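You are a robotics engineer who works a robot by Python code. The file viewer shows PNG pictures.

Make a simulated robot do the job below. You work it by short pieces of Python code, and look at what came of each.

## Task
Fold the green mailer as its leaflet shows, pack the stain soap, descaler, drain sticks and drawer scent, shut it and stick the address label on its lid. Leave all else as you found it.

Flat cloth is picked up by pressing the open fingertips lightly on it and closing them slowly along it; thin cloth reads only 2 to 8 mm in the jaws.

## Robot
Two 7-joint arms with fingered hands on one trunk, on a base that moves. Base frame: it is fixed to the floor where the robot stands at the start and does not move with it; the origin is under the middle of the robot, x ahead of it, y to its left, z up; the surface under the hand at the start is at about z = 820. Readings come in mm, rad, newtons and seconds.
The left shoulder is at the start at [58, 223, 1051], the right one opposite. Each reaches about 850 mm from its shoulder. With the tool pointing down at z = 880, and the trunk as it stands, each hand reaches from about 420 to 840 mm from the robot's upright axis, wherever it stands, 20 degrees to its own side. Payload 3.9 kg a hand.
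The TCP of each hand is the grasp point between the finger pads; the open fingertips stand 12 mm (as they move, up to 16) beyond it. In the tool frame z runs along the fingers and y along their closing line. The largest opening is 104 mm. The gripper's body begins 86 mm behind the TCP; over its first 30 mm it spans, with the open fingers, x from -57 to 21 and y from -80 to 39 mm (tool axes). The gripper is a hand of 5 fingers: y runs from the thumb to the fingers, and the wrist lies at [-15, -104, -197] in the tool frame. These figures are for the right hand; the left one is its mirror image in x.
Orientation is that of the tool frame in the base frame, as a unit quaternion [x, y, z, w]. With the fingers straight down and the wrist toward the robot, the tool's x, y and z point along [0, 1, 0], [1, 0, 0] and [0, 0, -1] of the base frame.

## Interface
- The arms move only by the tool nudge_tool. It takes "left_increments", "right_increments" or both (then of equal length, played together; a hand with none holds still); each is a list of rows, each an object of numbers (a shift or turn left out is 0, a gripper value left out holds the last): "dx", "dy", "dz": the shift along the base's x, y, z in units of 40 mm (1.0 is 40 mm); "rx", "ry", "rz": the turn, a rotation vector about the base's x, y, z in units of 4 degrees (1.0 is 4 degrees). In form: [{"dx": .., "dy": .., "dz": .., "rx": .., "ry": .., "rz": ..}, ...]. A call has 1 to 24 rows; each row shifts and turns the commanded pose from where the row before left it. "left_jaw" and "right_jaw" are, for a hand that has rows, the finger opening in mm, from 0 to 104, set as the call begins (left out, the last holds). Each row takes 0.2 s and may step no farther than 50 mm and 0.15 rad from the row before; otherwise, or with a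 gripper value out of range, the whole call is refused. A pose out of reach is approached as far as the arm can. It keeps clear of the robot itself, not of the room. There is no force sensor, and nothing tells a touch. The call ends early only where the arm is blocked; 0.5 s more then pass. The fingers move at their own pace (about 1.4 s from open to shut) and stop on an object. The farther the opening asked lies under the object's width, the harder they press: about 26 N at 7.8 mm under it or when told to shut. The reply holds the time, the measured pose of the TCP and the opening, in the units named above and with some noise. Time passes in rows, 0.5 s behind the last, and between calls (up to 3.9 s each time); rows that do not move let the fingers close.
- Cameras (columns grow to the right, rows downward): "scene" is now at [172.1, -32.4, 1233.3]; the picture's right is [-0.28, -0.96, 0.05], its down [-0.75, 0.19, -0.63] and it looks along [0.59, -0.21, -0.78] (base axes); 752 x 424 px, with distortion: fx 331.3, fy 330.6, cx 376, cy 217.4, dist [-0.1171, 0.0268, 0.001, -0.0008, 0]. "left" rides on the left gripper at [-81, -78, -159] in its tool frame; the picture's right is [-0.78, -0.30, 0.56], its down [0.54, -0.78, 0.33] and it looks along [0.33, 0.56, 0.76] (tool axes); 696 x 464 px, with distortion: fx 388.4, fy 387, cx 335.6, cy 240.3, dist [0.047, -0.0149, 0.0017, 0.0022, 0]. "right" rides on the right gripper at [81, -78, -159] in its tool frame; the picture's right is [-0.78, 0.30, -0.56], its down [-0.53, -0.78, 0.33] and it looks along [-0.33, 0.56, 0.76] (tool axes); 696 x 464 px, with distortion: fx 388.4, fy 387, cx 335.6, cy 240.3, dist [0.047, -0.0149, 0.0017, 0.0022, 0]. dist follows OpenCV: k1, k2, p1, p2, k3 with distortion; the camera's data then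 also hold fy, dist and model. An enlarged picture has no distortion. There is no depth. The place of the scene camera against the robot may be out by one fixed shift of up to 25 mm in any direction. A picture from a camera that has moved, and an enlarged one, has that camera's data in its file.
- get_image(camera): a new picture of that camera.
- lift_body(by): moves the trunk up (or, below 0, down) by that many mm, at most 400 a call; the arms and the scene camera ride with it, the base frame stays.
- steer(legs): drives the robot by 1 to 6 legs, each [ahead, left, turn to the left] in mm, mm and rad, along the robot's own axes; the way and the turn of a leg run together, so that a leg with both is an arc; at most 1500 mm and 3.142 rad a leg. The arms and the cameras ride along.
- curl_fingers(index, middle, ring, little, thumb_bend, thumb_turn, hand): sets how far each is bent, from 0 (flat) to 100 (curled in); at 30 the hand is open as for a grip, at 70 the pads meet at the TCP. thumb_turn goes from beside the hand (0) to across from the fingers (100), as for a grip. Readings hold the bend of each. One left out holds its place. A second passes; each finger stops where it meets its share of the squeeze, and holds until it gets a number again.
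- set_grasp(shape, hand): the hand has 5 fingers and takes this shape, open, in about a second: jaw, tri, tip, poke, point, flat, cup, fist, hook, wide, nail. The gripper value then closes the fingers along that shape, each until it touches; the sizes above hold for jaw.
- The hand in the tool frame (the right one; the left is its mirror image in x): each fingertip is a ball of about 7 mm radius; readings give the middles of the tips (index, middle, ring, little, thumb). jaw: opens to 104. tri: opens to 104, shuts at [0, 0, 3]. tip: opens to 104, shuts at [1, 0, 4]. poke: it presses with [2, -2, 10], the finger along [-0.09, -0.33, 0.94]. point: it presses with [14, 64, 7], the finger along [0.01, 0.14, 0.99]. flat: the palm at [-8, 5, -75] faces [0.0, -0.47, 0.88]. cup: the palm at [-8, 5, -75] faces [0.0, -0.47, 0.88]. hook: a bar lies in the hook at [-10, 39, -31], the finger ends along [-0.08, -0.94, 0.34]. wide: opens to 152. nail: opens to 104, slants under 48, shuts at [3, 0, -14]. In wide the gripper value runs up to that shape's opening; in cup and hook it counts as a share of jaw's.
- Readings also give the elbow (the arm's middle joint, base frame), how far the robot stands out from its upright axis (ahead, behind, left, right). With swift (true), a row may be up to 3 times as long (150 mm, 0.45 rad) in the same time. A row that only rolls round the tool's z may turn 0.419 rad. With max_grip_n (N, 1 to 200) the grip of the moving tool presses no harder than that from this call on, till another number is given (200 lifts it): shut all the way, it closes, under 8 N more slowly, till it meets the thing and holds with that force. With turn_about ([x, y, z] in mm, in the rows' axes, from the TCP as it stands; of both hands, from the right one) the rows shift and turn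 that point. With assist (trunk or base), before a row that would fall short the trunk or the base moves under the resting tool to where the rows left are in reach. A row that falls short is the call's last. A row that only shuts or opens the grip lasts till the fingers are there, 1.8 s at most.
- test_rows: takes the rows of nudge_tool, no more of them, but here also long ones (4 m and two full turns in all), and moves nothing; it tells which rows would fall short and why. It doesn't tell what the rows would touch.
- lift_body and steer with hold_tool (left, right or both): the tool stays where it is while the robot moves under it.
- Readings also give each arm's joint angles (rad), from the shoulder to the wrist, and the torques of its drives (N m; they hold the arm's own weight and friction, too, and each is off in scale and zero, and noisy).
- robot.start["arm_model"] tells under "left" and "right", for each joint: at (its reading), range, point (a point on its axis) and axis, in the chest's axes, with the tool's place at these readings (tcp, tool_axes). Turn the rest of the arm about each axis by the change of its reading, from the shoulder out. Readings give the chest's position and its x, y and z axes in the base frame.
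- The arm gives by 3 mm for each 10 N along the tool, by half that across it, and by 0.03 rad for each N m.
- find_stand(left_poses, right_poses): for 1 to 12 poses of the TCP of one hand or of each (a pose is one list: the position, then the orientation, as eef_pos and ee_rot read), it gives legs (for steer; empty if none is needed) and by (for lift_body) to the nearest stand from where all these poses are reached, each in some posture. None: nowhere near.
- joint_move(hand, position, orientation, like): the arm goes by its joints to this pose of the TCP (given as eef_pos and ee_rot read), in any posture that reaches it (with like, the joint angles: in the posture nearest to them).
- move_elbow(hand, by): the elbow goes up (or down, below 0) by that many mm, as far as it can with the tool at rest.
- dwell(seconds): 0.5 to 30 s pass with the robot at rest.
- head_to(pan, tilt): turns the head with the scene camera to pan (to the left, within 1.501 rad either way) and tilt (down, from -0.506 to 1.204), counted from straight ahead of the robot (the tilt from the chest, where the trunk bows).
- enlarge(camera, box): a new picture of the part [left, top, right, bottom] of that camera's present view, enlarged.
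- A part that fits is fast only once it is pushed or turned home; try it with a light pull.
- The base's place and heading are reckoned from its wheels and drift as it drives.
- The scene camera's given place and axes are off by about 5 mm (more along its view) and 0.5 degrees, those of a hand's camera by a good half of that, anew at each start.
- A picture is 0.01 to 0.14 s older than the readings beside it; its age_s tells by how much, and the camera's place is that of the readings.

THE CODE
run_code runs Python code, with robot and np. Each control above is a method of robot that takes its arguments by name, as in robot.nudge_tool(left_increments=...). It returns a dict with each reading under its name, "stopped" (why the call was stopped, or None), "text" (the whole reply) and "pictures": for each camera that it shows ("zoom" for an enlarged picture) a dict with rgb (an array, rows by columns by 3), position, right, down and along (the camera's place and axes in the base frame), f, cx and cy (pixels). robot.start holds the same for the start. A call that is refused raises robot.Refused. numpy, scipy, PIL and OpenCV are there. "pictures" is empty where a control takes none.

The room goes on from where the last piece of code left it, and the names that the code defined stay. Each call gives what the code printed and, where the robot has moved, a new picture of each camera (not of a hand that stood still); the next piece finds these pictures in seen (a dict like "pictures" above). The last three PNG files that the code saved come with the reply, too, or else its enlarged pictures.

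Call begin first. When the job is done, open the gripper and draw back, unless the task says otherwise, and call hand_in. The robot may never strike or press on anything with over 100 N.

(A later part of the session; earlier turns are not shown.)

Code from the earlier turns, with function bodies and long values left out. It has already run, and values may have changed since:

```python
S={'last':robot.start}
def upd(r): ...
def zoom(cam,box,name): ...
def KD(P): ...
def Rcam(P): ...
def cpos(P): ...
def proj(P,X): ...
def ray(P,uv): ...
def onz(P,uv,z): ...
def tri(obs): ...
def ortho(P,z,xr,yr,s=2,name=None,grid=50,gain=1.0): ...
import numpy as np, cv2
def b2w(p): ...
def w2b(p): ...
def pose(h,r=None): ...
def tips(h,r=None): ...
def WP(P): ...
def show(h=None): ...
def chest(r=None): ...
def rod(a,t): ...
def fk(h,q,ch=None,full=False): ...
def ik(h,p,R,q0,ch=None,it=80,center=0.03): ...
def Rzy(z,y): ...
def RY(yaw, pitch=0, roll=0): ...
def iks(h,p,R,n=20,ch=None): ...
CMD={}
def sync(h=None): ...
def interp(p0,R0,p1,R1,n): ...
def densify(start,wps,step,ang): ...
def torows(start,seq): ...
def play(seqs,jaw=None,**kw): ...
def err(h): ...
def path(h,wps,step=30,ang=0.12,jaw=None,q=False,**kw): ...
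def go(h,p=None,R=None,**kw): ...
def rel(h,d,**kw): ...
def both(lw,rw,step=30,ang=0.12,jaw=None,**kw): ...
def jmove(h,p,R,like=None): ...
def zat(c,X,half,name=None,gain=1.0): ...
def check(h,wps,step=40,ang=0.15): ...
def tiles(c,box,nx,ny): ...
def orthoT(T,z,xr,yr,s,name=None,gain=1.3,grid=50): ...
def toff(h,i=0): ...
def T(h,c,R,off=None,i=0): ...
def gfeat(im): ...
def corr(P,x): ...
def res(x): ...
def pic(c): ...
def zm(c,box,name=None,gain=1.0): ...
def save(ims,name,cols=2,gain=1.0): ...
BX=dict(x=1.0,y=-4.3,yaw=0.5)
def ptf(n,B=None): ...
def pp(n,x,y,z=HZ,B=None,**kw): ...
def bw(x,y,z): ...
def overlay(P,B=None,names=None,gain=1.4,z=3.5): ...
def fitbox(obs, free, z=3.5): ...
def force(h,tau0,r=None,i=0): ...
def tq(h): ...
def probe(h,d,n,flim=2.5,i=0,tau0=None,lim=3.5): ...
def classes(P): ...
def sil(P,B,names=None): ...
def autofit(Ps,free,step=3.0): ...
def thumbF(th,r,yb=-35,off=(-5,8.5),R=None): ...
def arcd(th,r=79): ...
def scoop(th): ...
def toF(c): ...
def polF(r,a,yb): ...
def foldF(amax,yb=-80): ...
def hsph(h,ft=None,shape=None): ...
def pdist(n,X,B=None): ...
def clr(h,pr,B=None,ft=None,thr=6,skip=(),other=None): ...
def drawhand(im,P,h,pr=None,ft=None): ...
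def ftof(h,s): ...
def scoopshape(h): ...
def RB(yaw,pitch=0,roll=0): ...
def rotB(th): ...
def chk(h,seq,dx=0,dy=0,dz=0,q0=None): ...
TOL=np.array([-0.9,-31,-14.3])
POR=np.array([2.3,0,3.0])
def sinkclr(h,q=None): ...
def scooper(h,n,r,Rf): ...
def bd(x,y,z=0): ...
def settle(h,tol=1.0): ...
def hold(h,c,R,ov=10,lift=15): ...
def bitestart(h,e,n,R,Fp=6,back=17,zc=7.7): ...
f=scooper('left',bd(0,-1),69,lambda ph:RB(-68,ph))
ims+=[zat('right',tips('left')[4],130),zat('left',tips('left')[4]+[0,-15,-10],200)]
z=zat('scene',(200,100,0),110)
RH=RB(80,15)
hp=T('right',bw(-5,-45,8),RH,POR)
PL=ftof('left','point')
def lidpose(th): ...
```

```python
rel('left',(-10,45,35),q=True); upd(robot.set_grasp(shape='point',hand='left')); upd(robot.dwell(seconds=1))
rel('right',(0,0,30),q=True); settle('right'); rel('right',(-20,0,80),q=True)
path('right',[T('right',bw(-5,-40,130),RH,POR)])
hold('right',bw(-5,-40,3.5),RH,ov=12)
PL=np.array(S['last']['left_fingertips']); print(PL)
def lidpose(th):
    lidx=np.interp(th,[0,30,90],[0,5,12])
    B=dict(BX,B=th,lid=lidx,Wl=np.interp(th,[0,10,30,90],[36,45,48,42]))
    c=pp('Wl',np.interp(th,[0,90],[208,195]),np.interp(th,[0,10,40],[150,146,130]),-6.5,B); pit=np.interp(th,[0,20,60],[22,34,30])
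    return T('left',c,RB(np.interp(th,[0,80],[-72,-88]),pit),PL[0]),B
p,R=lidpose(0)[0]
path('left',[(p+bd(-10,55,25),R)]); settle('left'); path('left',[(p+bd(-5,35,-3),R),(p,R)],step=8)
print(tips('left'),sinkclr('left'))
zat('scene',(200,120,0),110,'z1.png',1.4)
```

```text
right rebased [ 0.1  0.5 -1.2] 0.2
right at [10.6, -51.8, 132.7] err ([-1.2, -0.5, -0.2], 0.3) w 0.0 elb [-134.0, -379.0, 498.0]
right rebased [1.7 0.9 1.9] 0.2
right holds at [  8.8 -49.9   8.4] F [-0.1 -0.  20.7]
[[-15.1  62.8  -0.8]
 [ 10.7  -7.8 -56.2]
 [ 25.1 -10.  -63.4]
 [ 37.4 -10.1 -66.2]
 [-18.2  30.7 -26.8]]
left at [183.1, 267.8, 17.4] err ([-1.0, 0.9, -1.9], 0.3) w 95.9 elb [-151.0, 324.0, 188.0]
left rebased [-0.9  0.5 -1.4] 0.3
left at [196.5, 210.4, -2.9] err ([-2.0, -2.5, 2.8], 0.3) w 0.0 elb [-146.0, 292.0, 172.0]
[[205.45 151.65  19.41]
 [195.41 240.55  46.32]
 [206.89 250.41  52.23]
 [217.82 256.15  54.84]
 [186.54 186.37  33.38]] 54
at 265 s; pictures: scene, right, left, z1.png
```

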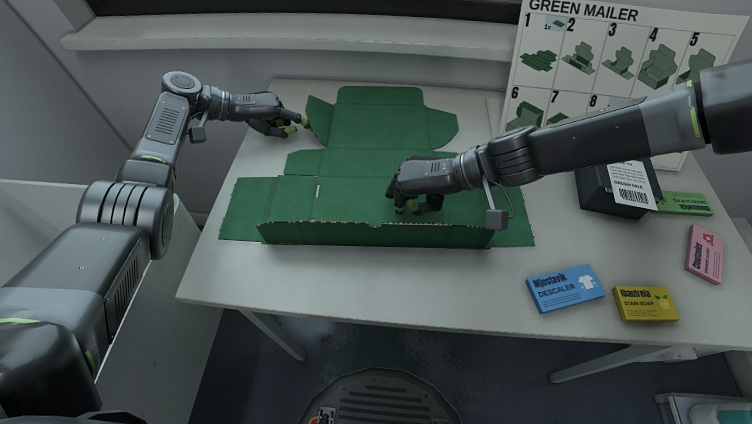

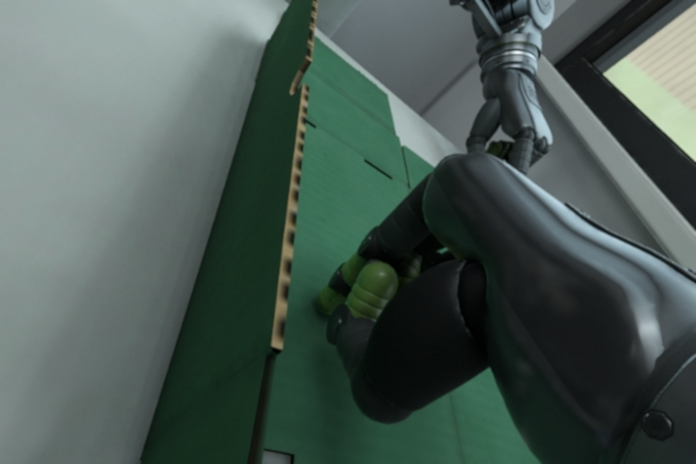

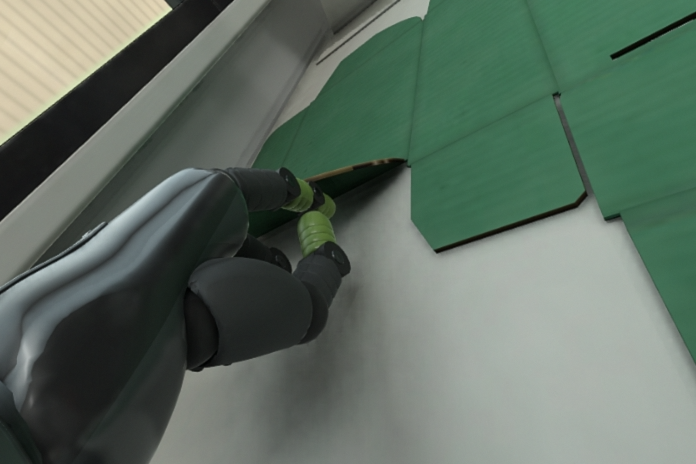

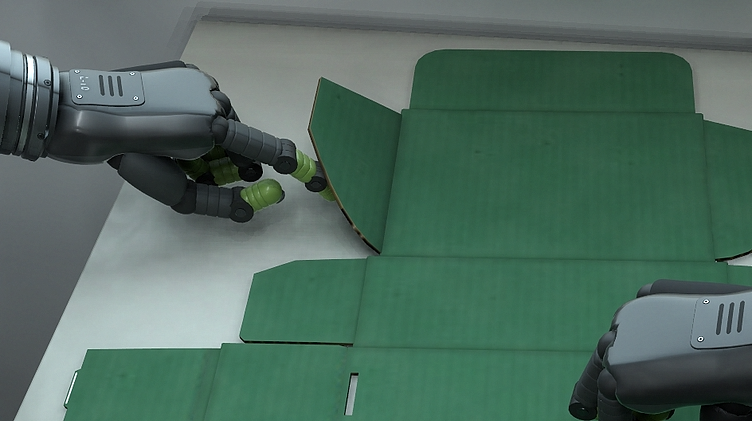

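```python
ims=[]
for ths in ((4,8,12,16,20),(26,32,38,45)):
    path('left',[lidpose(t)[0] for t in ths],step=8,ang=0.06); print(sinkclr('left'))
    ims.append(overlay(zat('scene',(150,50,50),150),lidpose(ths[-1])[1],['base','B','lid','Wl','tuck']))
save(ims,'z1.png')
```

```text
left at [185.5, 194.3, 28.7] err ([-1.9, -1.6, 0.9], 0.4) w 95.9 elb [-149.0, 293.0, 162.0]
46
left at [154.7, 183.4, 68.9] err ([-2.0, -3.8, 3.1], 0.4) w 95.9 elb [-173.0, 303.0, 149.0]
40
at 269 s; pictures: scene, left, z1.png
```

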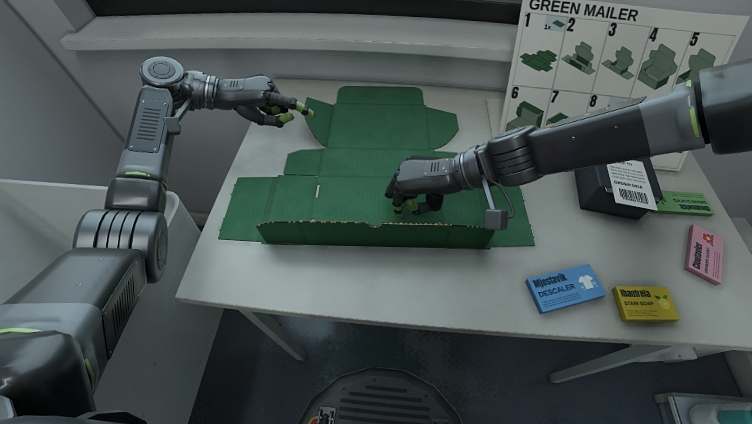

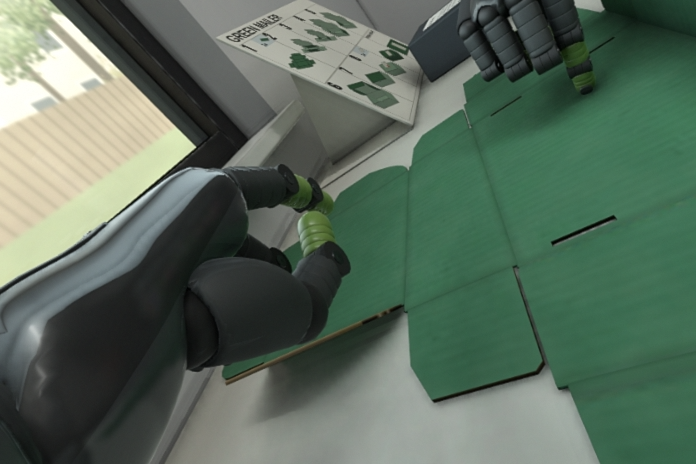

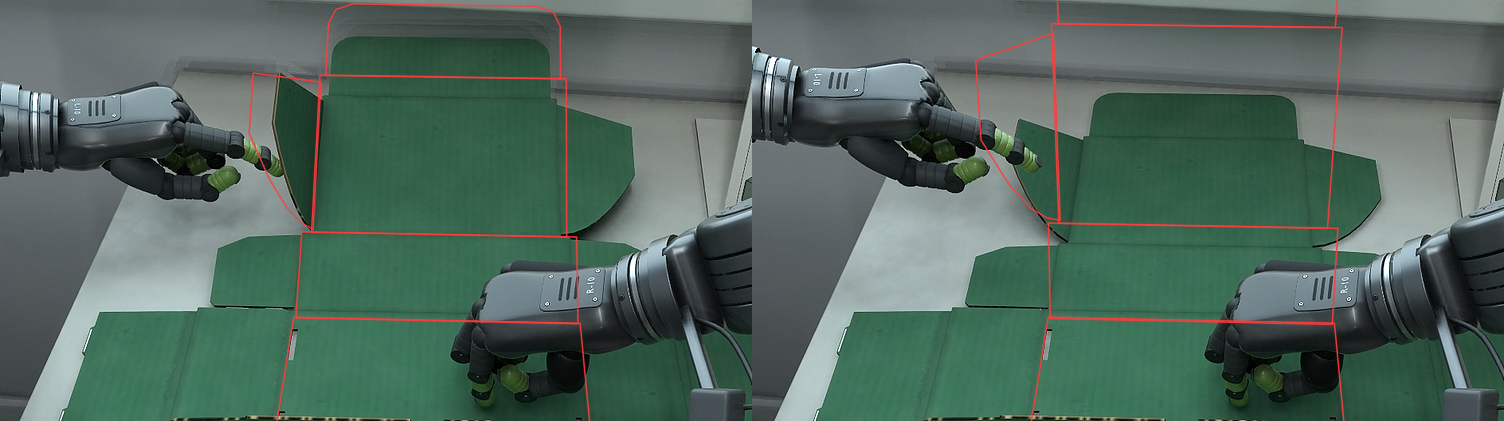

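```python
rel('left',(0,70,10),q=True); upd(robot.move_elbow(hand='left',by=60)); sync('left')
z=zat('scene',(150,50,0),170); BX['Wl']=38; autofit([z],['x','y','yaw','Wl'])
def lidpose(th,xc=222):
    lidx=np.interp(th,[0,30,90],[0,0,12])
    B=dict(BX,B=th,lid=lidx,Wl=56)
    c=pp('lid',xc,123.5,8.5,B); pit=np.interp(th,[0,12,60],[17,30,30])
    return T('left',c,RB(np.interp(th,[0,80],[-72,-86]),pit),PL[0]),B
for th in (0,10,20,40,60,75):
    pr,B=lidpose(th); print(th,pr[0].round(),clr('left',pr,B,ft=PL,other=hp),'|',clr('right',hp,B))
p,R=lidpose(0)[0]
path('left',[(p+bd(-10,70,25),R)]); settle('left'); path('left',[(p+bd(-5,45,0),R),(p,R)],step=8)
print(tips('left')[0],lidpose(0)[0][0]+R.apply(PL[0]),sinkclr('left'))
ims=[zat('scene',(200,120,0),110)['rgb']*1.4]
for ths in ((2,4,6,8,10),(13,16,20,25)):
    path('left',[lidpose(t)[0] for t in ths],step=8,ang=0.06); print(sinkclr('left'))
    ims.append(overlay(zat('scene',(200,80,30),110),lidpose(ths[-1])[1],['base','B','lid','Wl','tuck']))
ims.append(zat('left',tips('left')[0],150))
save(ims,'z1.png')
```

```text
fit {'x': 17.8, 'y': -6.6, 'yaw': 4.6, 'Wl': 39.3} 1311
0 [220. 195. -11.] Wl:f0-9,f0tip-1 table:f0tip+1 | base:f0tip-2 table:f0tip+1
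10 [220. 191.   4.] Wl:f0-5,f0tip-1 | base:f0tip-2 table:f0tip+1
20 [215. 189.  26.] Wl:f0-4,f0tip-1 | base:f0tip-2 table:f0tip+1
40 [189. 187.  70.] Wl:f0-1,f0tip-1 | base:f0tip-2 table:f0tip+1
60 [148. 183. 102.] Wl:f0tip-1,f0+2 | base:f0tip-2 table:f0tip+1
75 [111. 180. 113.] Wl:f0tip-1,f0+6 | base:f0tip-2 table:f0tip+1
left at [203.0, 262.8, 17.2] err ([-1.6, -1.5, 2.8], 0.3) w 95.9 elb [-109.0, 292.0, 254.0]
left rebased [-1.4 -1.7  3.1] 0.4
left at [205.0, 250.4, 0.6] err ([-15.1, 55.1, 11.2], 0.3) w 95.9 elb [-112.0, 296.0, 243.0]
[215.41 190.19  19.47] [229.18 134.31   8.5 ] 99
left at [204.2, 247.6, 4.3] err ([-16.1, 56.7, 0.7], 8.8) w 95.9 elb [-113.0, 297.0, 244.0]
98
left at [195.8, 244.6, 36.8] err ([-14.6, 55.6, -0.5], 8.8) w 95.9 elb [-137.0, 340.0, 247.0]
111
at 279 s; pictures: scene, left, z1.png
```

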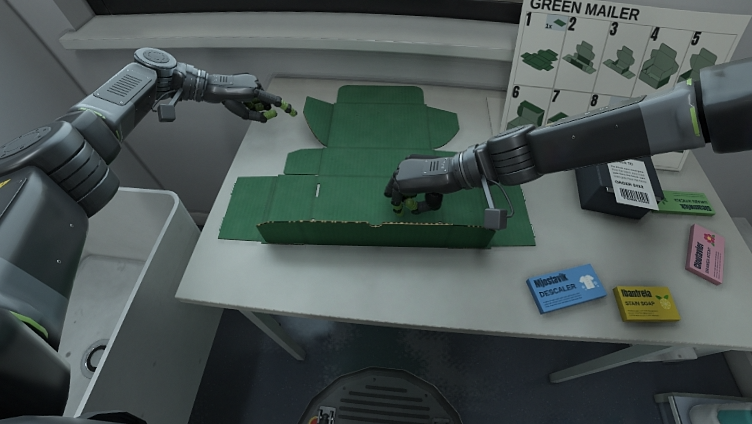

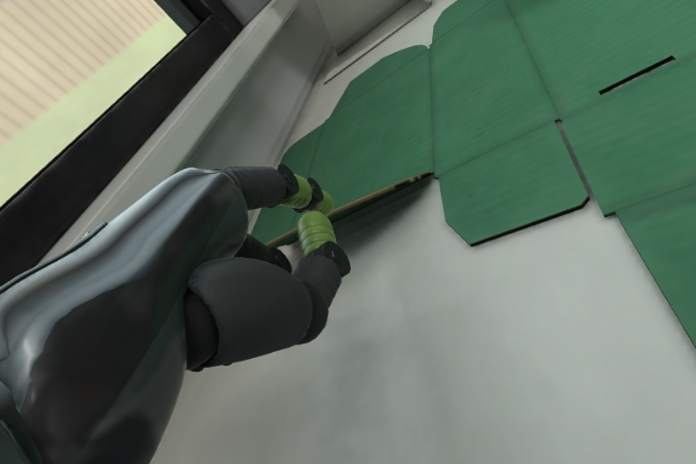

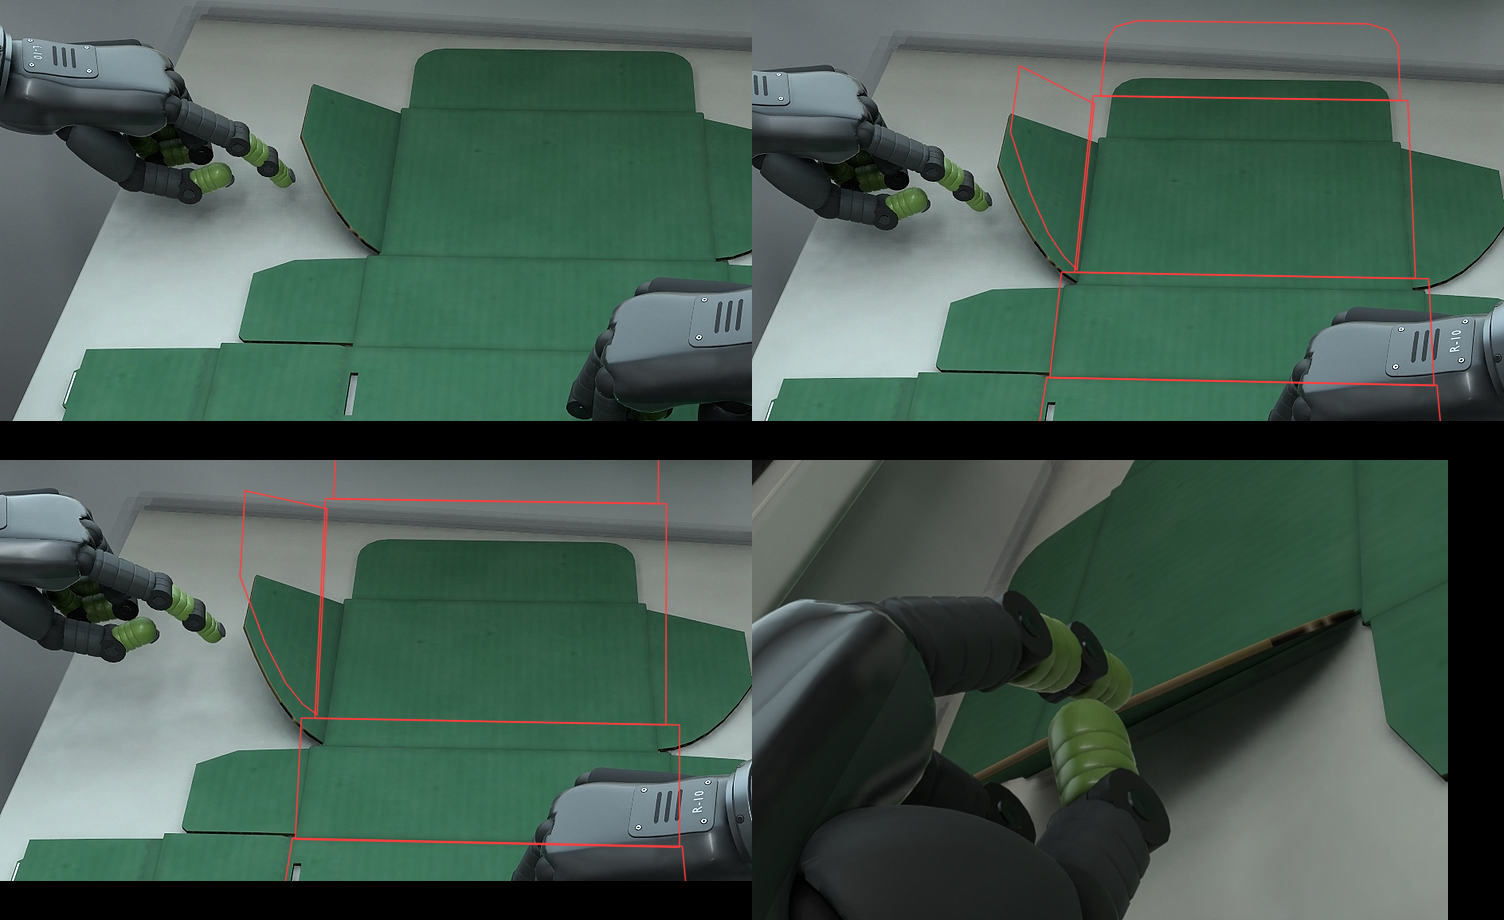

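```python
sync('left'); show('left')
p,R=lidpose(0)[0]
seq=densify(CMD['left'],[(p+bd(-5,60,15),R),(p+bd(-5,45,0),R),(p,R)],8,0.1)
r=robot.test_rows(left_increments=torows(CMD['left'],seq)[:24]); print(r['text']); print(r.keys())
```

```text
left [195.8, 244.6, 36.8] z [0.12, -0.34, -0.93] y [0.31, -0.88, 0.36] w 95.9 point q [1.3, 0.63, -1.31, 0.48, 2.44, -1.31, -1.65] elb [-137.0, 340.0, 247.0]
left hand would fall short: row 5 (row 5: the arm is stretched; short by 10.0 mm and 0.017 rad; another posture of the arm reaches the last pose; with assist the robot looks for a place from which the rows are in reach)
left fingertips at the last pose, as now bent (base frame): [[784.0, 104.0, 828.0], [806.0, 188.0, 862.0], [821.0, 193.0, 867.0], [833.0, 194.0, 871.0], [779.0, 143.0, 844.0]]
dict_keys(['stopped', 'text', 'left hand would fall short', 'left fingertips at the last pose, as now bent (base frame)', 'pictures'])
at 279 s; pictures: scene
```

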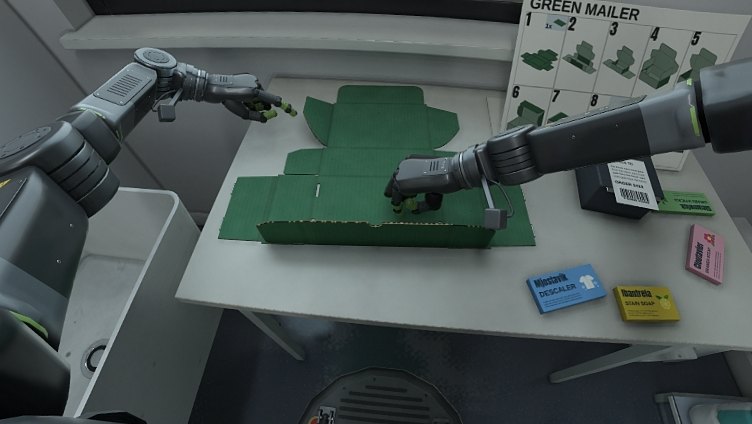

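```python
lib10=r'''
KEYS=set(S['last'].keys())
def play(seqs,jaw=None,test=True,**kw):
    n=max(len(s) for s in seqs.values())
    seqs={h:s+[s[-1]]*(n-len(s)) for h,s in seqs.items()}
    for i in range(0,n,24):
        a={}
        for h,s in seqs.items(): a[h+'_increments']=torows(CMD[h],s[i:i+24])
        if test and any(abs(v)>1e-6 for rows in a.values() for row in rows for v in row.values()):
            t=robot.test_rows(**a); bad=[(k,t[k]) for k in t if 'would fall short' in k]
            if bad: raise RuntimeError('would fall short: '+str(bad))
        a.update(kw)
        for h in seqs:
            if jaw and h in jaw and i==0: a[h+'_jaw']=jaw[h]
        r=upd(robot.nudge_tool(**a))
        for h,s in seqs.items(): CMD[h]=s[i:i+24][-1]
        sh=[l for l in r['text'].split('\n') if 'short' in l or 'block' in l]
        new=[k for k in r if k not in KEYS and 'joints allow' not in k]
        if new: print({k:r[k] for k in new})
        if r.get('stopped') or sh:
            for h in seqs: print(h,'cmd',CMD[h][0],'at',pose(h)[0]); sync(h)
            raise RuntimeError('stopped: '+str(r['stopped'])+str(sh))
    return r
'''
open('lib10.py','w').write(lib10); exec(lib10)
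def lidpose(th,xc=214):
    lidx=np.interp(th,[0,30,90],[0,0,12])
    B=dict(BX,B=th,lid=lidx,Wl=56)
    c=pp('lid',xc,123.5,8.5,B); pit=np.interp(th,[0,12,60],[19,30,30])
    return T('left',c,RB(np.interp(th,[0,20,80],[-60,-68,-86]),pit),PL[0]),B
p,R=lidpose(0)[0]
path('left',[(p+bd(-15,70,25),R)]); settle('left'); path('left',[(p+bd(-10,45,0),R),(p,R)],step=8)
print(tips('left')[0],lidpose(0)[0][0]+R.apply(PL[0]),sinkclr('left'))
ims=[zat('scene',(200,120,0),110)['rgb']*1.4]
for ths in ((2,4,6,8,10),(13,16,20,25)):
    path('left',[lidpose(t)[0] for t in ths],step=8,ang=0.06); print(sinkclr('left'))
    ims.append(overlay(zat('scene',(200,80,30),110),lidpose(ths[-1])[1],['base','B','lid','Wl','tuck']))
ims.append(zat('left',tips('left')[0],150))
save(ims,'z1.png')
```

```text
left at [178.5, 260.9, 12.6] err ([-1.0, 1.5, 0.3], 0.3) w 95.9 elb [-197.0, 404.0, 243.0]
left rebased [-0.5  1.3  0.2] 0.4
left at [200.0, 189.1, -12.2] err ([-0.0, -1.8, 0.5], 0.3) w 0.0 elb [-170.0, 371.0, 224.0]
[222.03 132.46   6.74] [221.21 133.66   8.5 ] 68
left at [203.5, 188.1, 2.2] err ([0.5, -0.3, 0.3], 0.2) w 95.9 elb [-173.0, 364.0, 203.0]
54
left at [197.2, 185.8, 33.0] err ([0.8, -1.9, -0.9], 0.1) w 0.2 elb [-168.0, 364.0, 215.0]
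74
at 288 s; pictures: scene, left, z1.png
```

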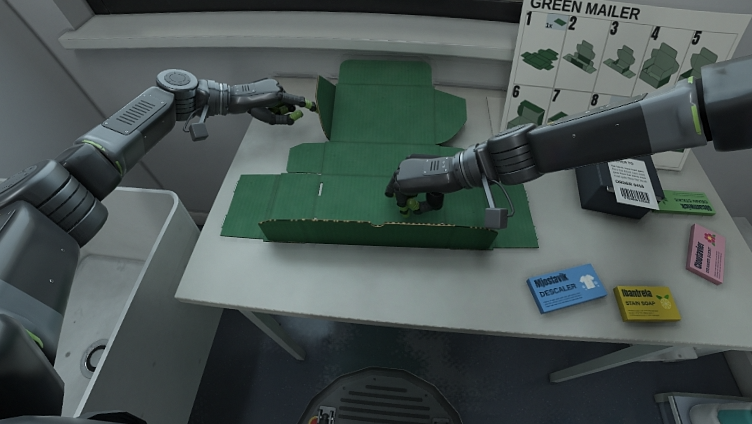

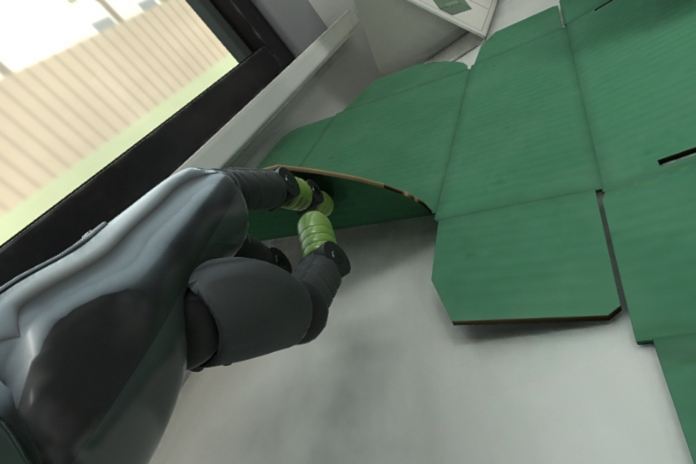

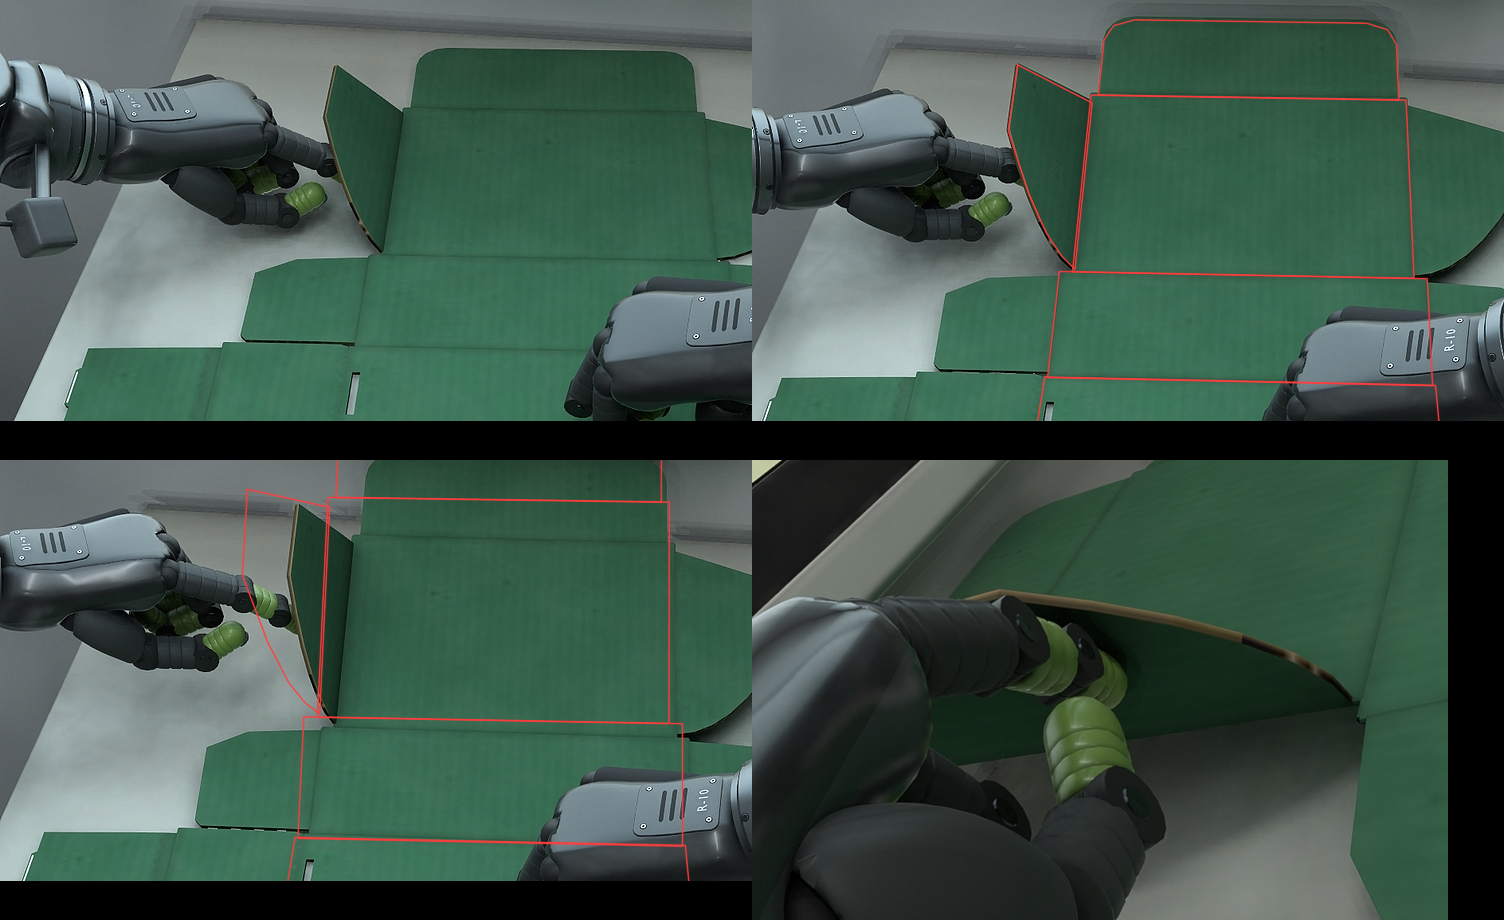

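```python
p,R=CMD['left']; path('left',[(p+bd(0,25,-12),R),(p+bd(-10,75,-10),R),(p+bd(-20,85,30),R)],step=10)
scoopshape('left')
z=zat('scene',(150,50,0),170); BX['Wl']=45; autofit([z],['x','y','yaw','Wl'])
hp=CMD['right']
def lidpose(th,xc=212):
    lidx=np.interp(th,[0,30,90],[0,0,12])
    B=dict(BX,B=th,lid=lidx,Wl=55)
    c=pp('lid',xc,126,9.5,B); pit=np.interp(th,[0,12,60],[6,18,18])
    return T('left',c,rotB((th+lidx)*0.8)*RB(np.interp(th,[0,20,80],[-64,-72,-80]),pit),TOL),B
for th in (0,10,20,40,60,70,80):
    pr,B=lidpose(th); print(th,pr[0].round(),clr('left',pr,B,other=hp),'|',clr('right',hp,B))
print(chk('left',[lidpose(t)[0] for t in (0,10,20,40,60,70,80)],q0=S['last']['left_joint angles']))
save([overlay(z)],'z1.png')
```

```text
left at [169.6, 270.4, 63.6] err ([-0.0, -0.4, -0.3], 0.1) w 0.2 elb [-193.0, 399.0, 232.0]
[[-4.7, -12.4, -48.7], [9.9, -11.2, -49.6], [24.2, -14.7, -54.0], [35.1, -13.2, -60.3], [-1.7, -31.2, -15.1]]
fit {'x': 19.0, 'y': -11.2, 'yaw': 3.7, 'Wl': 44.5} 1232
0 [239. 101.  -1.] Wl:th-11,thtip-1,f2+4 table:thtip+2 | base:f0tip-6,thip+0,f0+5 table:f0tip-7
10 [235.  98.  30.] Wl:th-7,thtip-1,f3tip+3 | base:f0tip-6,thip+0,f0+5 table:f0tip-7
20 [226.  96.  55.] Wl:th-6,thtip-1,f2tip+3 | base:f0tip-6,thip+0,f0+5 table:f0tip-7
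40 [197.  94.  98.] Wl:th-6,thtip-1,f2tip+2 | base:f0tip-6,thip+0,f0+5 table:f0tip-7
60 [153.  91. 129.] Wl:th-6,thtip-1,f3tip+1 | base:f0tip-6,thip+0,f0+5 table:f0tip-7
70 [128.  89. 138.] Wl:th-6,thtip-1,f3tip+1 | base:f0tip-6,thip+0,f0+5 table:f0tip-7
80 [101.  87. 142.] Fel:cam-2 Wl:th-5,thtip-1,f3tip+0 | base:f0tip-6,thip+0,f0+5 table:f0tip-7
0.57/205 0.77/168 0.81/152 0.91/125 0.72/100 0.60/89 0.50/77
at 298 s; pictures: scene, left, z1.png
```

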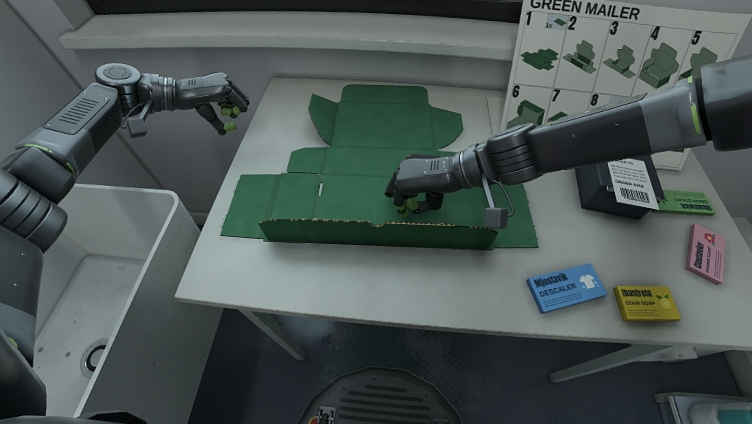

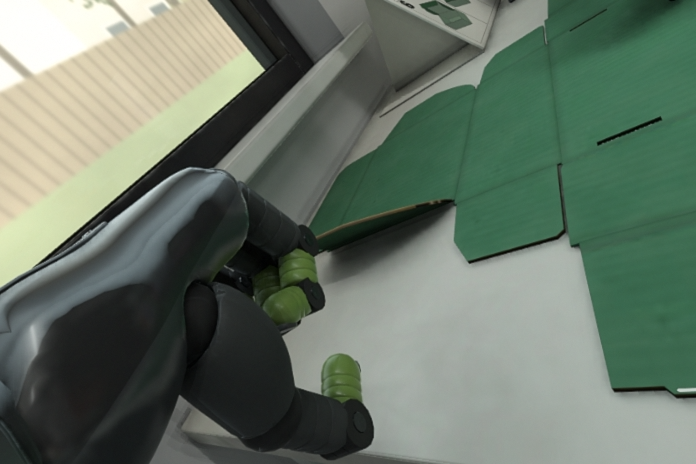

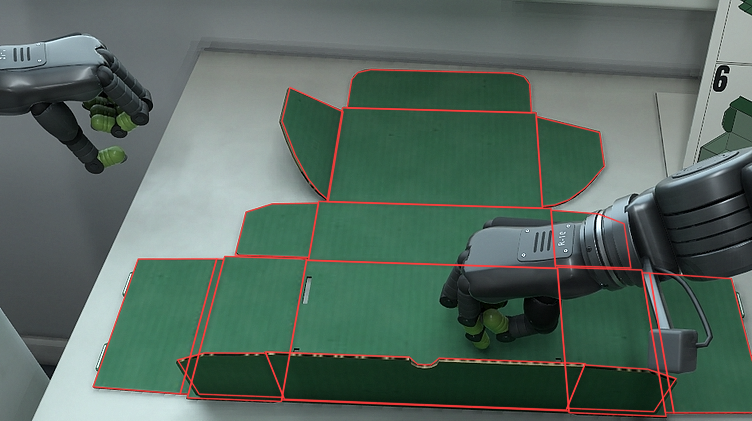

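```python
upd(robot.curl_fingers(index=5,middle=5,ring=5,little=5,hand='left')); upd(robot.dwell(seconds=2.5)); print(S['last']['left_fingertips'])
hp=pose('right')
def lidpose(th,xc=212):
    lidx=np.interp(th,[0,30,90],[0,0,10])
    B=dict(BX,B=th,lid=lidx,Wl=58)
    c=pp('lid',xc,126,9.5,B); pit=np.interp(th,[0,12,60],[7,20,22])
    return T('left',c,rotB((th+lidx)*0.82)*RB(np.interp(th,[0,20,80],[-66,-72,-80]),pit),TOL),B
p,R=lidpose(0)[0]
for d in ((0,48,70),(0,48,35),(0,46,2),(0,20,0)): print(d,clr('left',(p+bd(*d),R),other=hp))
for th in (0,10,20,40,60,70,80):
    pr,B=lidpose(th); print(th,pr[0].round(),clr('left',pr,B,other=hp),'|',clr('right',hp,B,skip=['base']))
```

```text
[[-9.5, 77.5, -12.0], [11.2, 84.3, -6.0], [30.3, 79.0, -11.3], [49.3, 61.1, -26.7], [-1.7, -31.2, -15.1]]
(0, 48, 70) 
(0, 48, 35) 
(0, 46, 2) table:thtip+4
(0, 20, 0) lid:f1tip+5 Wl:th+0 table:thtip+2
0 [238. 100.  -1.] lid:f1tip+5 Wl:th-10,thtip-1 table:thtip+2 | table:f0tip+4
10 [235.  98.  31.] Wl:th-3,thtip-0 | table:f0tip+4
20 [225.  96.  56.] Wl:th-1,thtip-0 | table:f0tip+4
40 [196.  94. 100.] Wl:thtip-0,th-0 | table:f0tip+4
60 [152.  91. 131.] Wl:th-1,thtip-0 | table:f0tip+4
70 [127.  89. 139.] Wl:th-2,thtip-0,palm+5 | table:f0tip+4
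80 [101.  87. 142.] Fel:cam+5 Wl:th-2,thtip-0,palm+4 | table:f0tip+4
at 301 s; pictures: scene, left
```

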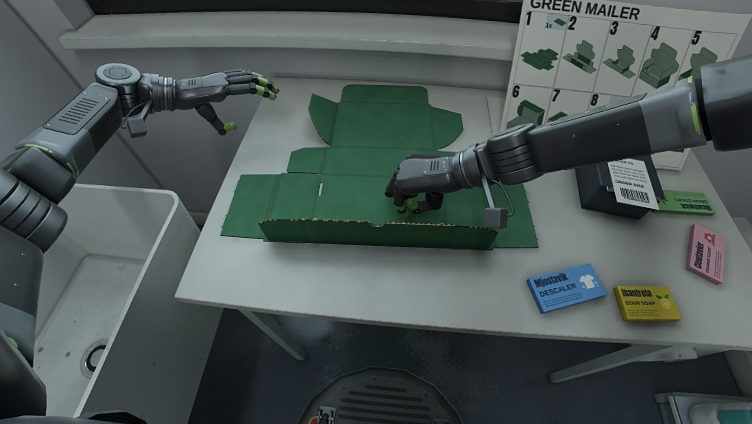

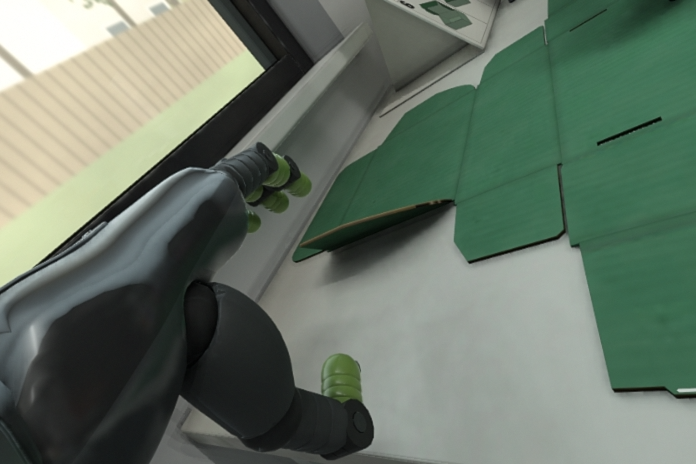

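```python
upd(robot.curl_fingers(index=0,middle=0,ring=0,little=0,hand='left'))
def lidpose(th,xc=203):
    lidx=np.interp(th,[0,30,90],[0,0,10])
    B=dict(BX,B=th,lid=lidx,Wl=56)
    c=pp('lid',xc,126,10,B); pit=np.interp(th,[0,8,60],[10,20,22])
    return T('left',c,rotB((th+lidx)*0.82)*RB(np.interp(th,[0,20,80],[-64,-70,-80]),pit),TOL),B
for th in (0,4,8): pr,B=lidpose(th); print(th,clr('left',pr,B))
p,R=lidpose(0)[0]
path('left',[(p+bd(-8,48,70),R),(p+bd(-8,48,15),R)],step=15); settle('left'); path('left',[(p+bd(-8,46,0.5),R),(p,R)],step=8)
print(tips('left')[4],p+R.apply(TOL),sinkclr('left'))
ims=[zat('left',tips('left')[4],200)['rgb']*1.3]
for ths in ((2,4,6,8,10),(13,16,20,25)):
    path('left',[lidpose(t)[0] for t in ths],step=8,ang=0.06); print(sinkclr('left'))
    ims.append(overlay(zat('scene',(200,80,30),110),lidpose(ths[-1])[1],['base','B','lid','Wl','tuck']))
ims.append(zat('left',tips('left')[4],200)['rgb']*1.3)
save(ims,'z1.png')
```

```text
0 Wl:th-4,thtip-1 table:thip+2
4 Wl:th-2,thtip-1
8 Wl:thtip-1,th+0
left at [221.0, 145.9, 16.7] err ([1.5, -0.9, 0.4], 0.2) w 112.7 elb [-127.0, 322.0, 244.0]
left rebased [ 2.3 -0.2 -0.2] 0.2
left at [228.5, 100.4, 2.8] err ([-2.1, 1.0, 1.5], 0.2) w 113.1 elb [-115.0, 298.0, 232.0]
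[210.48 129.04  11.09] [213.45 127.64  10.  ] 124
left at [225.6, 95.9, 30.5] err ([-0.9, -1.5, -0.6], 0.3) w 113.6 elb [-143.0, 334.0, 213.0]
96
left at [210.6, 95.4, 63.4] err ([-1.8, -0.2, -1.2], 0.3) w 113.8 elb [-171.0, 366.0, 210.0]
93
at 313 s; pictures: scene, left, z1.png
```

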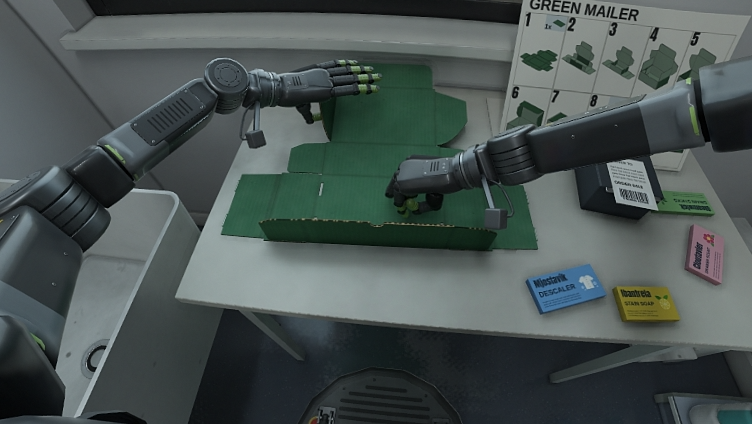

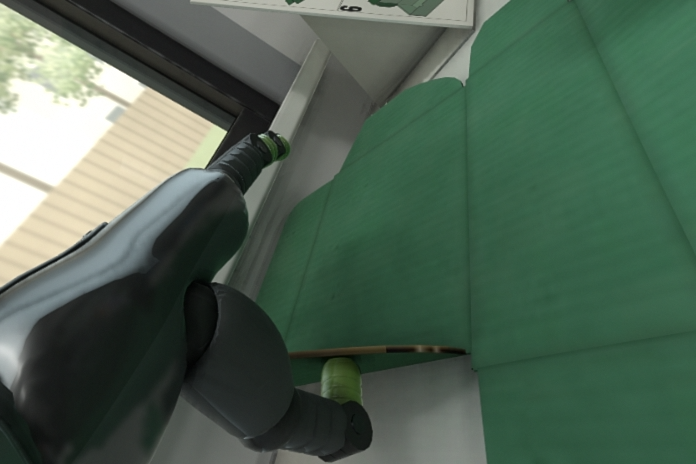

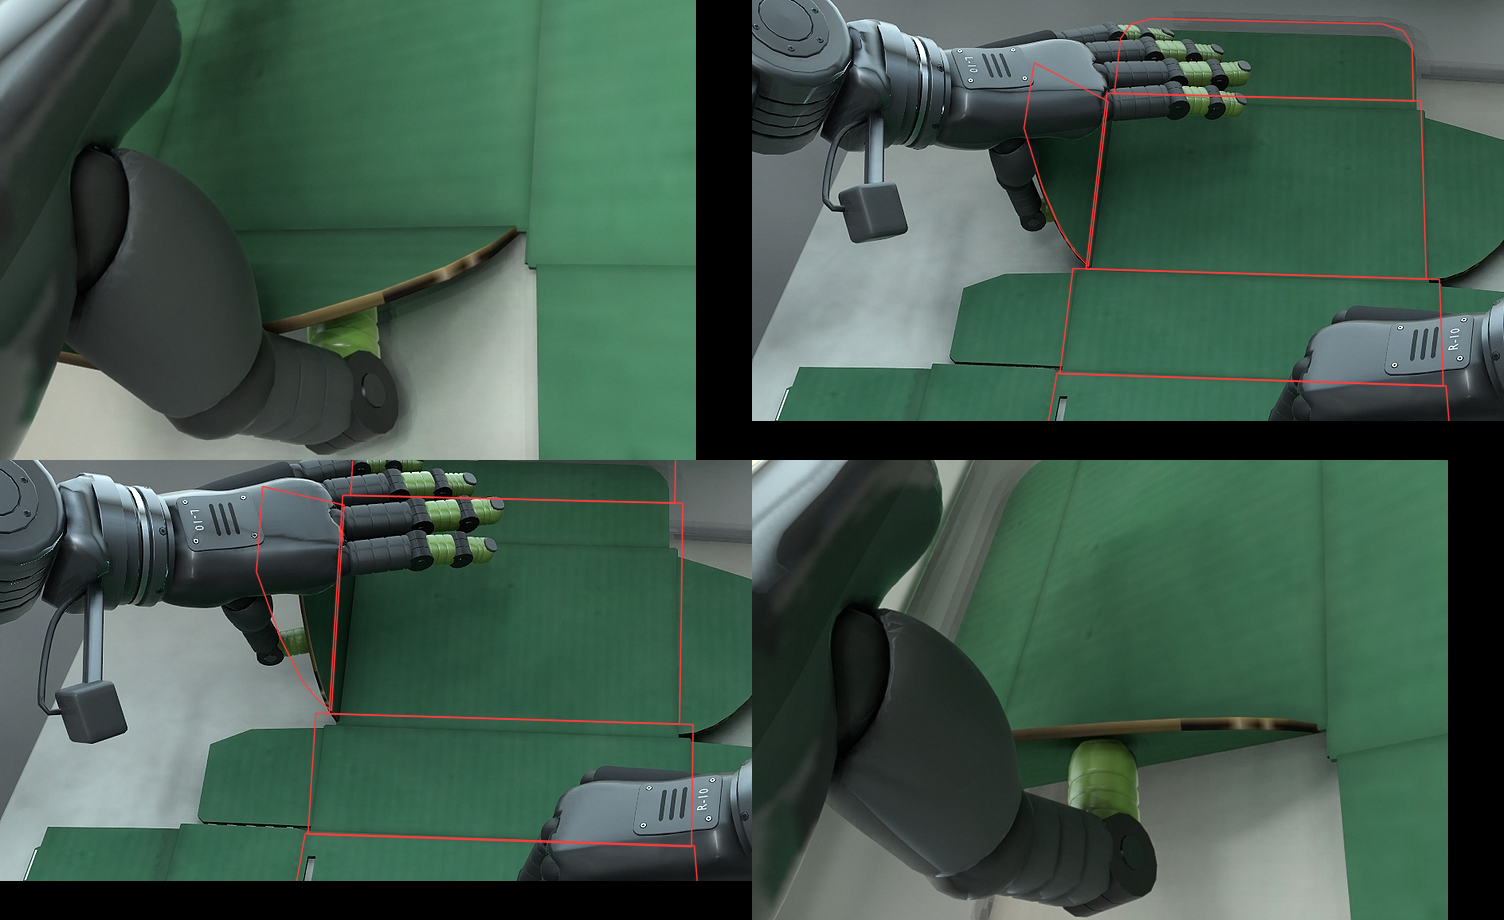

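```python
p,R=CMD['left']; R0=lidpose(0)[0][1]
path('left',[(p+bd(0,25,-12),R),(p+bd(-5,55,-10),R0),(p+bd(-15,65,60),R0)],step=10)
upd(robot.set_grasp(shape='tip',hand='left')); path('left',[(None,None)]*6,jaw=44,q=True); upd(robot.dwell(seconds=1)); print(S['last']['left_fingertips'])
z=zat('scene',(150,50,0),170); BX['Wl']=50; autofit([z],['x','y','yaw','Wl'])
def lidpose(th,xc=203,d=42):
    B=dict(BX,B=th,lid=0,Wl=64)
    c=pp('Wl',xc,110.2+d,2,B)
    return T('left',c,rotB(th*0.8)*RB(np.interp(th,[0,50],[-76,-86]),25),[0,0,2]),B
FS=np.array(S['last']['left_fingertips']); FC=FS.copy(); FC[0]=[-1,8.5,3]; FC[4]=[-1,-9.5,3]
p,R=lidpose(0)[0]
for d in (70,40,20,0): print(d,clr('left',(p-R.apply([0,0,d]),R),other=hp))
for th in (0,20,40,60,75,85,95):
    pr,B=lidpose(th); print(th,pr[0].round(),clr('left',pr,B,ft=FC,other=hp),'|',clr('right',hp,B,skip=['base']))
print(chk('left',[lidpose(t)[0] for t in (0,20,40,60,75,85,95)],q0=S['last']['left_joint angles']))
save([overlay(z)],'z1.png')
```

```text
left at [191.8, 157.7, 124.7] err ([-1.4, -1.8, 0.1], 0.4) w 112.7 elb [-153.0, 376.0, 291.0]
[[-0.5, 28.6, 4.1], [9.2, -4.7, -47.2], [25.3, -6.7, -54.3], [36.0, -8.2, -62.2], [-0.3, -29.5, 2.7]]
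fit {'x': 21.5, 'y': -6.2, 'yaw': 2.7, 'Wl': 44.5} 1235
70 
40 
20 Wl:thtip+5
0 Wl:thtip+4
0 [218. 133.  42.] Wl:thtip-0,f0tip-0,f1+0 | table:f0tip+2
20 [197. 132.  82.] Wl:f1-2,thtip-0,f0tip+0 | table:f0tip+2
40 [163. 130. 114.] Wl:f1-3,f2-2,thtip-0 | table:f0tip+2
60 [121. 128. 132.] Wl:f2-4,f1-4,thtip-0 | table:f0tip+2
75 [ 87. 126. 135.] Wl:f2-5,f1-4,thtip-0 | table:f0tip+2
85 [ 64. 125. 132.] Wl:f2-6,f1-4,thtip-0 | table:f0tip+2
95 [ 41. 124. 125.] Wl:f2-6,f1-5,thtip-0 | table:f0tip+2
0.47/198 0.68/157 0.76/131 0.80/101 0.61/71 0.53/50 0.47/32
at 321 s; pictures: scene, left, z1.png
```

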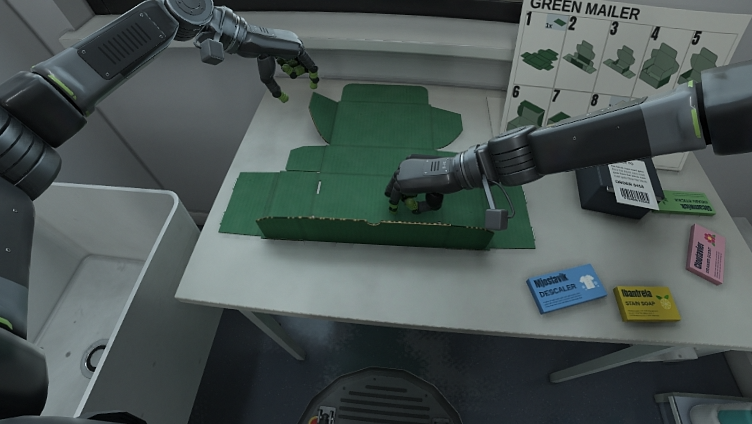

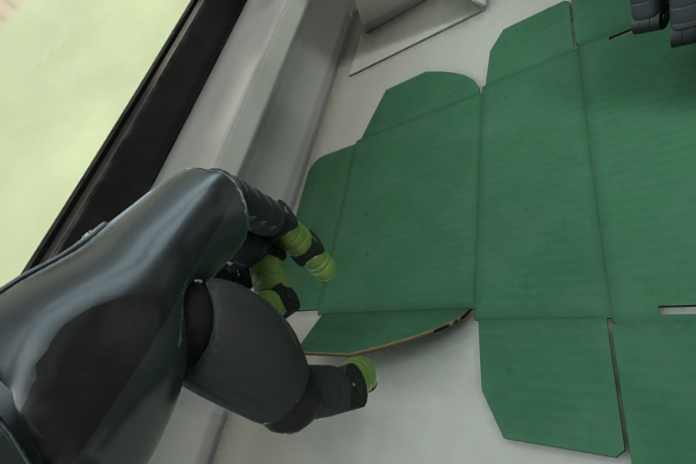

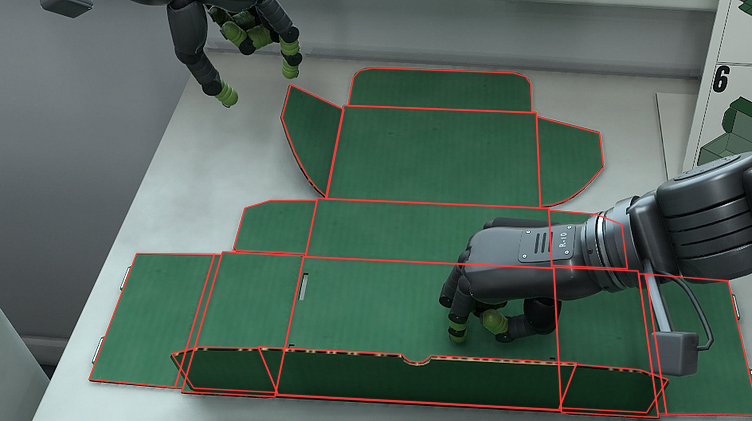

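```python
print(S['last']['right_fingertips'][0],err('right'))
rel('right',(0,0,35),q=True); upd(robot.set_grasp(shape='poke',hand='right')); RH=RB(80,9); hold('right',bw(-5,-40,3.5),RH,ov=11); hp=pose('right')
def lidpose(th,xc=208,d=46):
    B=dict(BX,B=th,lid=0,Wl=64)
    c=pp('Wl',xc,110.2+d,2,B)
    return T('left',c,rotB(np.interp(th,[0,50,90],[0,47,75]))*RB(np.interp(th,[0,50],[-75,-84]),25),[0,0,2]),B
p,R=lidpose(0)[0]
path('left',[(p-R.apply([0,5,45]),R)],step=15); settle('left'); path('left',[(p-R.apply([0,5,0]),R),(p,R)],step=10)
r=path('left',[(None,None)]*7,jaw=0,max_grip_n=18); print(r['left_fingertips'])
ims=[zat('left',pose('left')[0],200)['rgb']*1.3]
path('left',[lidpose(t)[0] for t in (3,6,10,15,20)],step=8,ang=0.06); print(sinkclr('left'))
ims.append(overlay(zat('scene',(200,80,30),110),lidpose(20)[1],['base','B','lid','Wl','tuck']))
save(ims,'z1.png')
```

```text
[1.7, 10.2, 6.5] ([0.7, 1.7, 9.8], 1.4)
right rebased [-1.6  0.5  0.5] 0.4
right holds at [ 18.3 -48.7  10.6] F [-1.5  2.7 21.4]
left at [214.1, 156.2, 83.7] err ([-1.6, -0.9, -0.1], 0.4) w 43.0 elb [-128.0, 323.0, 245.0]
left rebased [-1.2  1.3 -0.8] 0.3
left at [223.1, 132.1, 46.4] err ([0.3, -2.5, 1.2], 0.3) w 43.0 elb [-116.0, 290.0, 232.0]
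left at [222.3, 132.4, 46.2] err ([-0.6, -2.2, 1.0], 0.3) w 4.4 elb [-117.0, 293.0, 233.0]
[[-2.0, -2.5, 1.7], [8.9, -3.8, -59.2], [24.9, -5.1, -64.9], [37.1, -5.9, -71.5], [-0.4, -15.2, 2.4]]
left at [197.8, 129.8, 86.0] err ([-2.5, -3.7, -1.5], 0.1) w 4.2 elb [-166.0, 369.0, 217.0]
104
at 337 s; pictures: scene, right, left, z1.png
```

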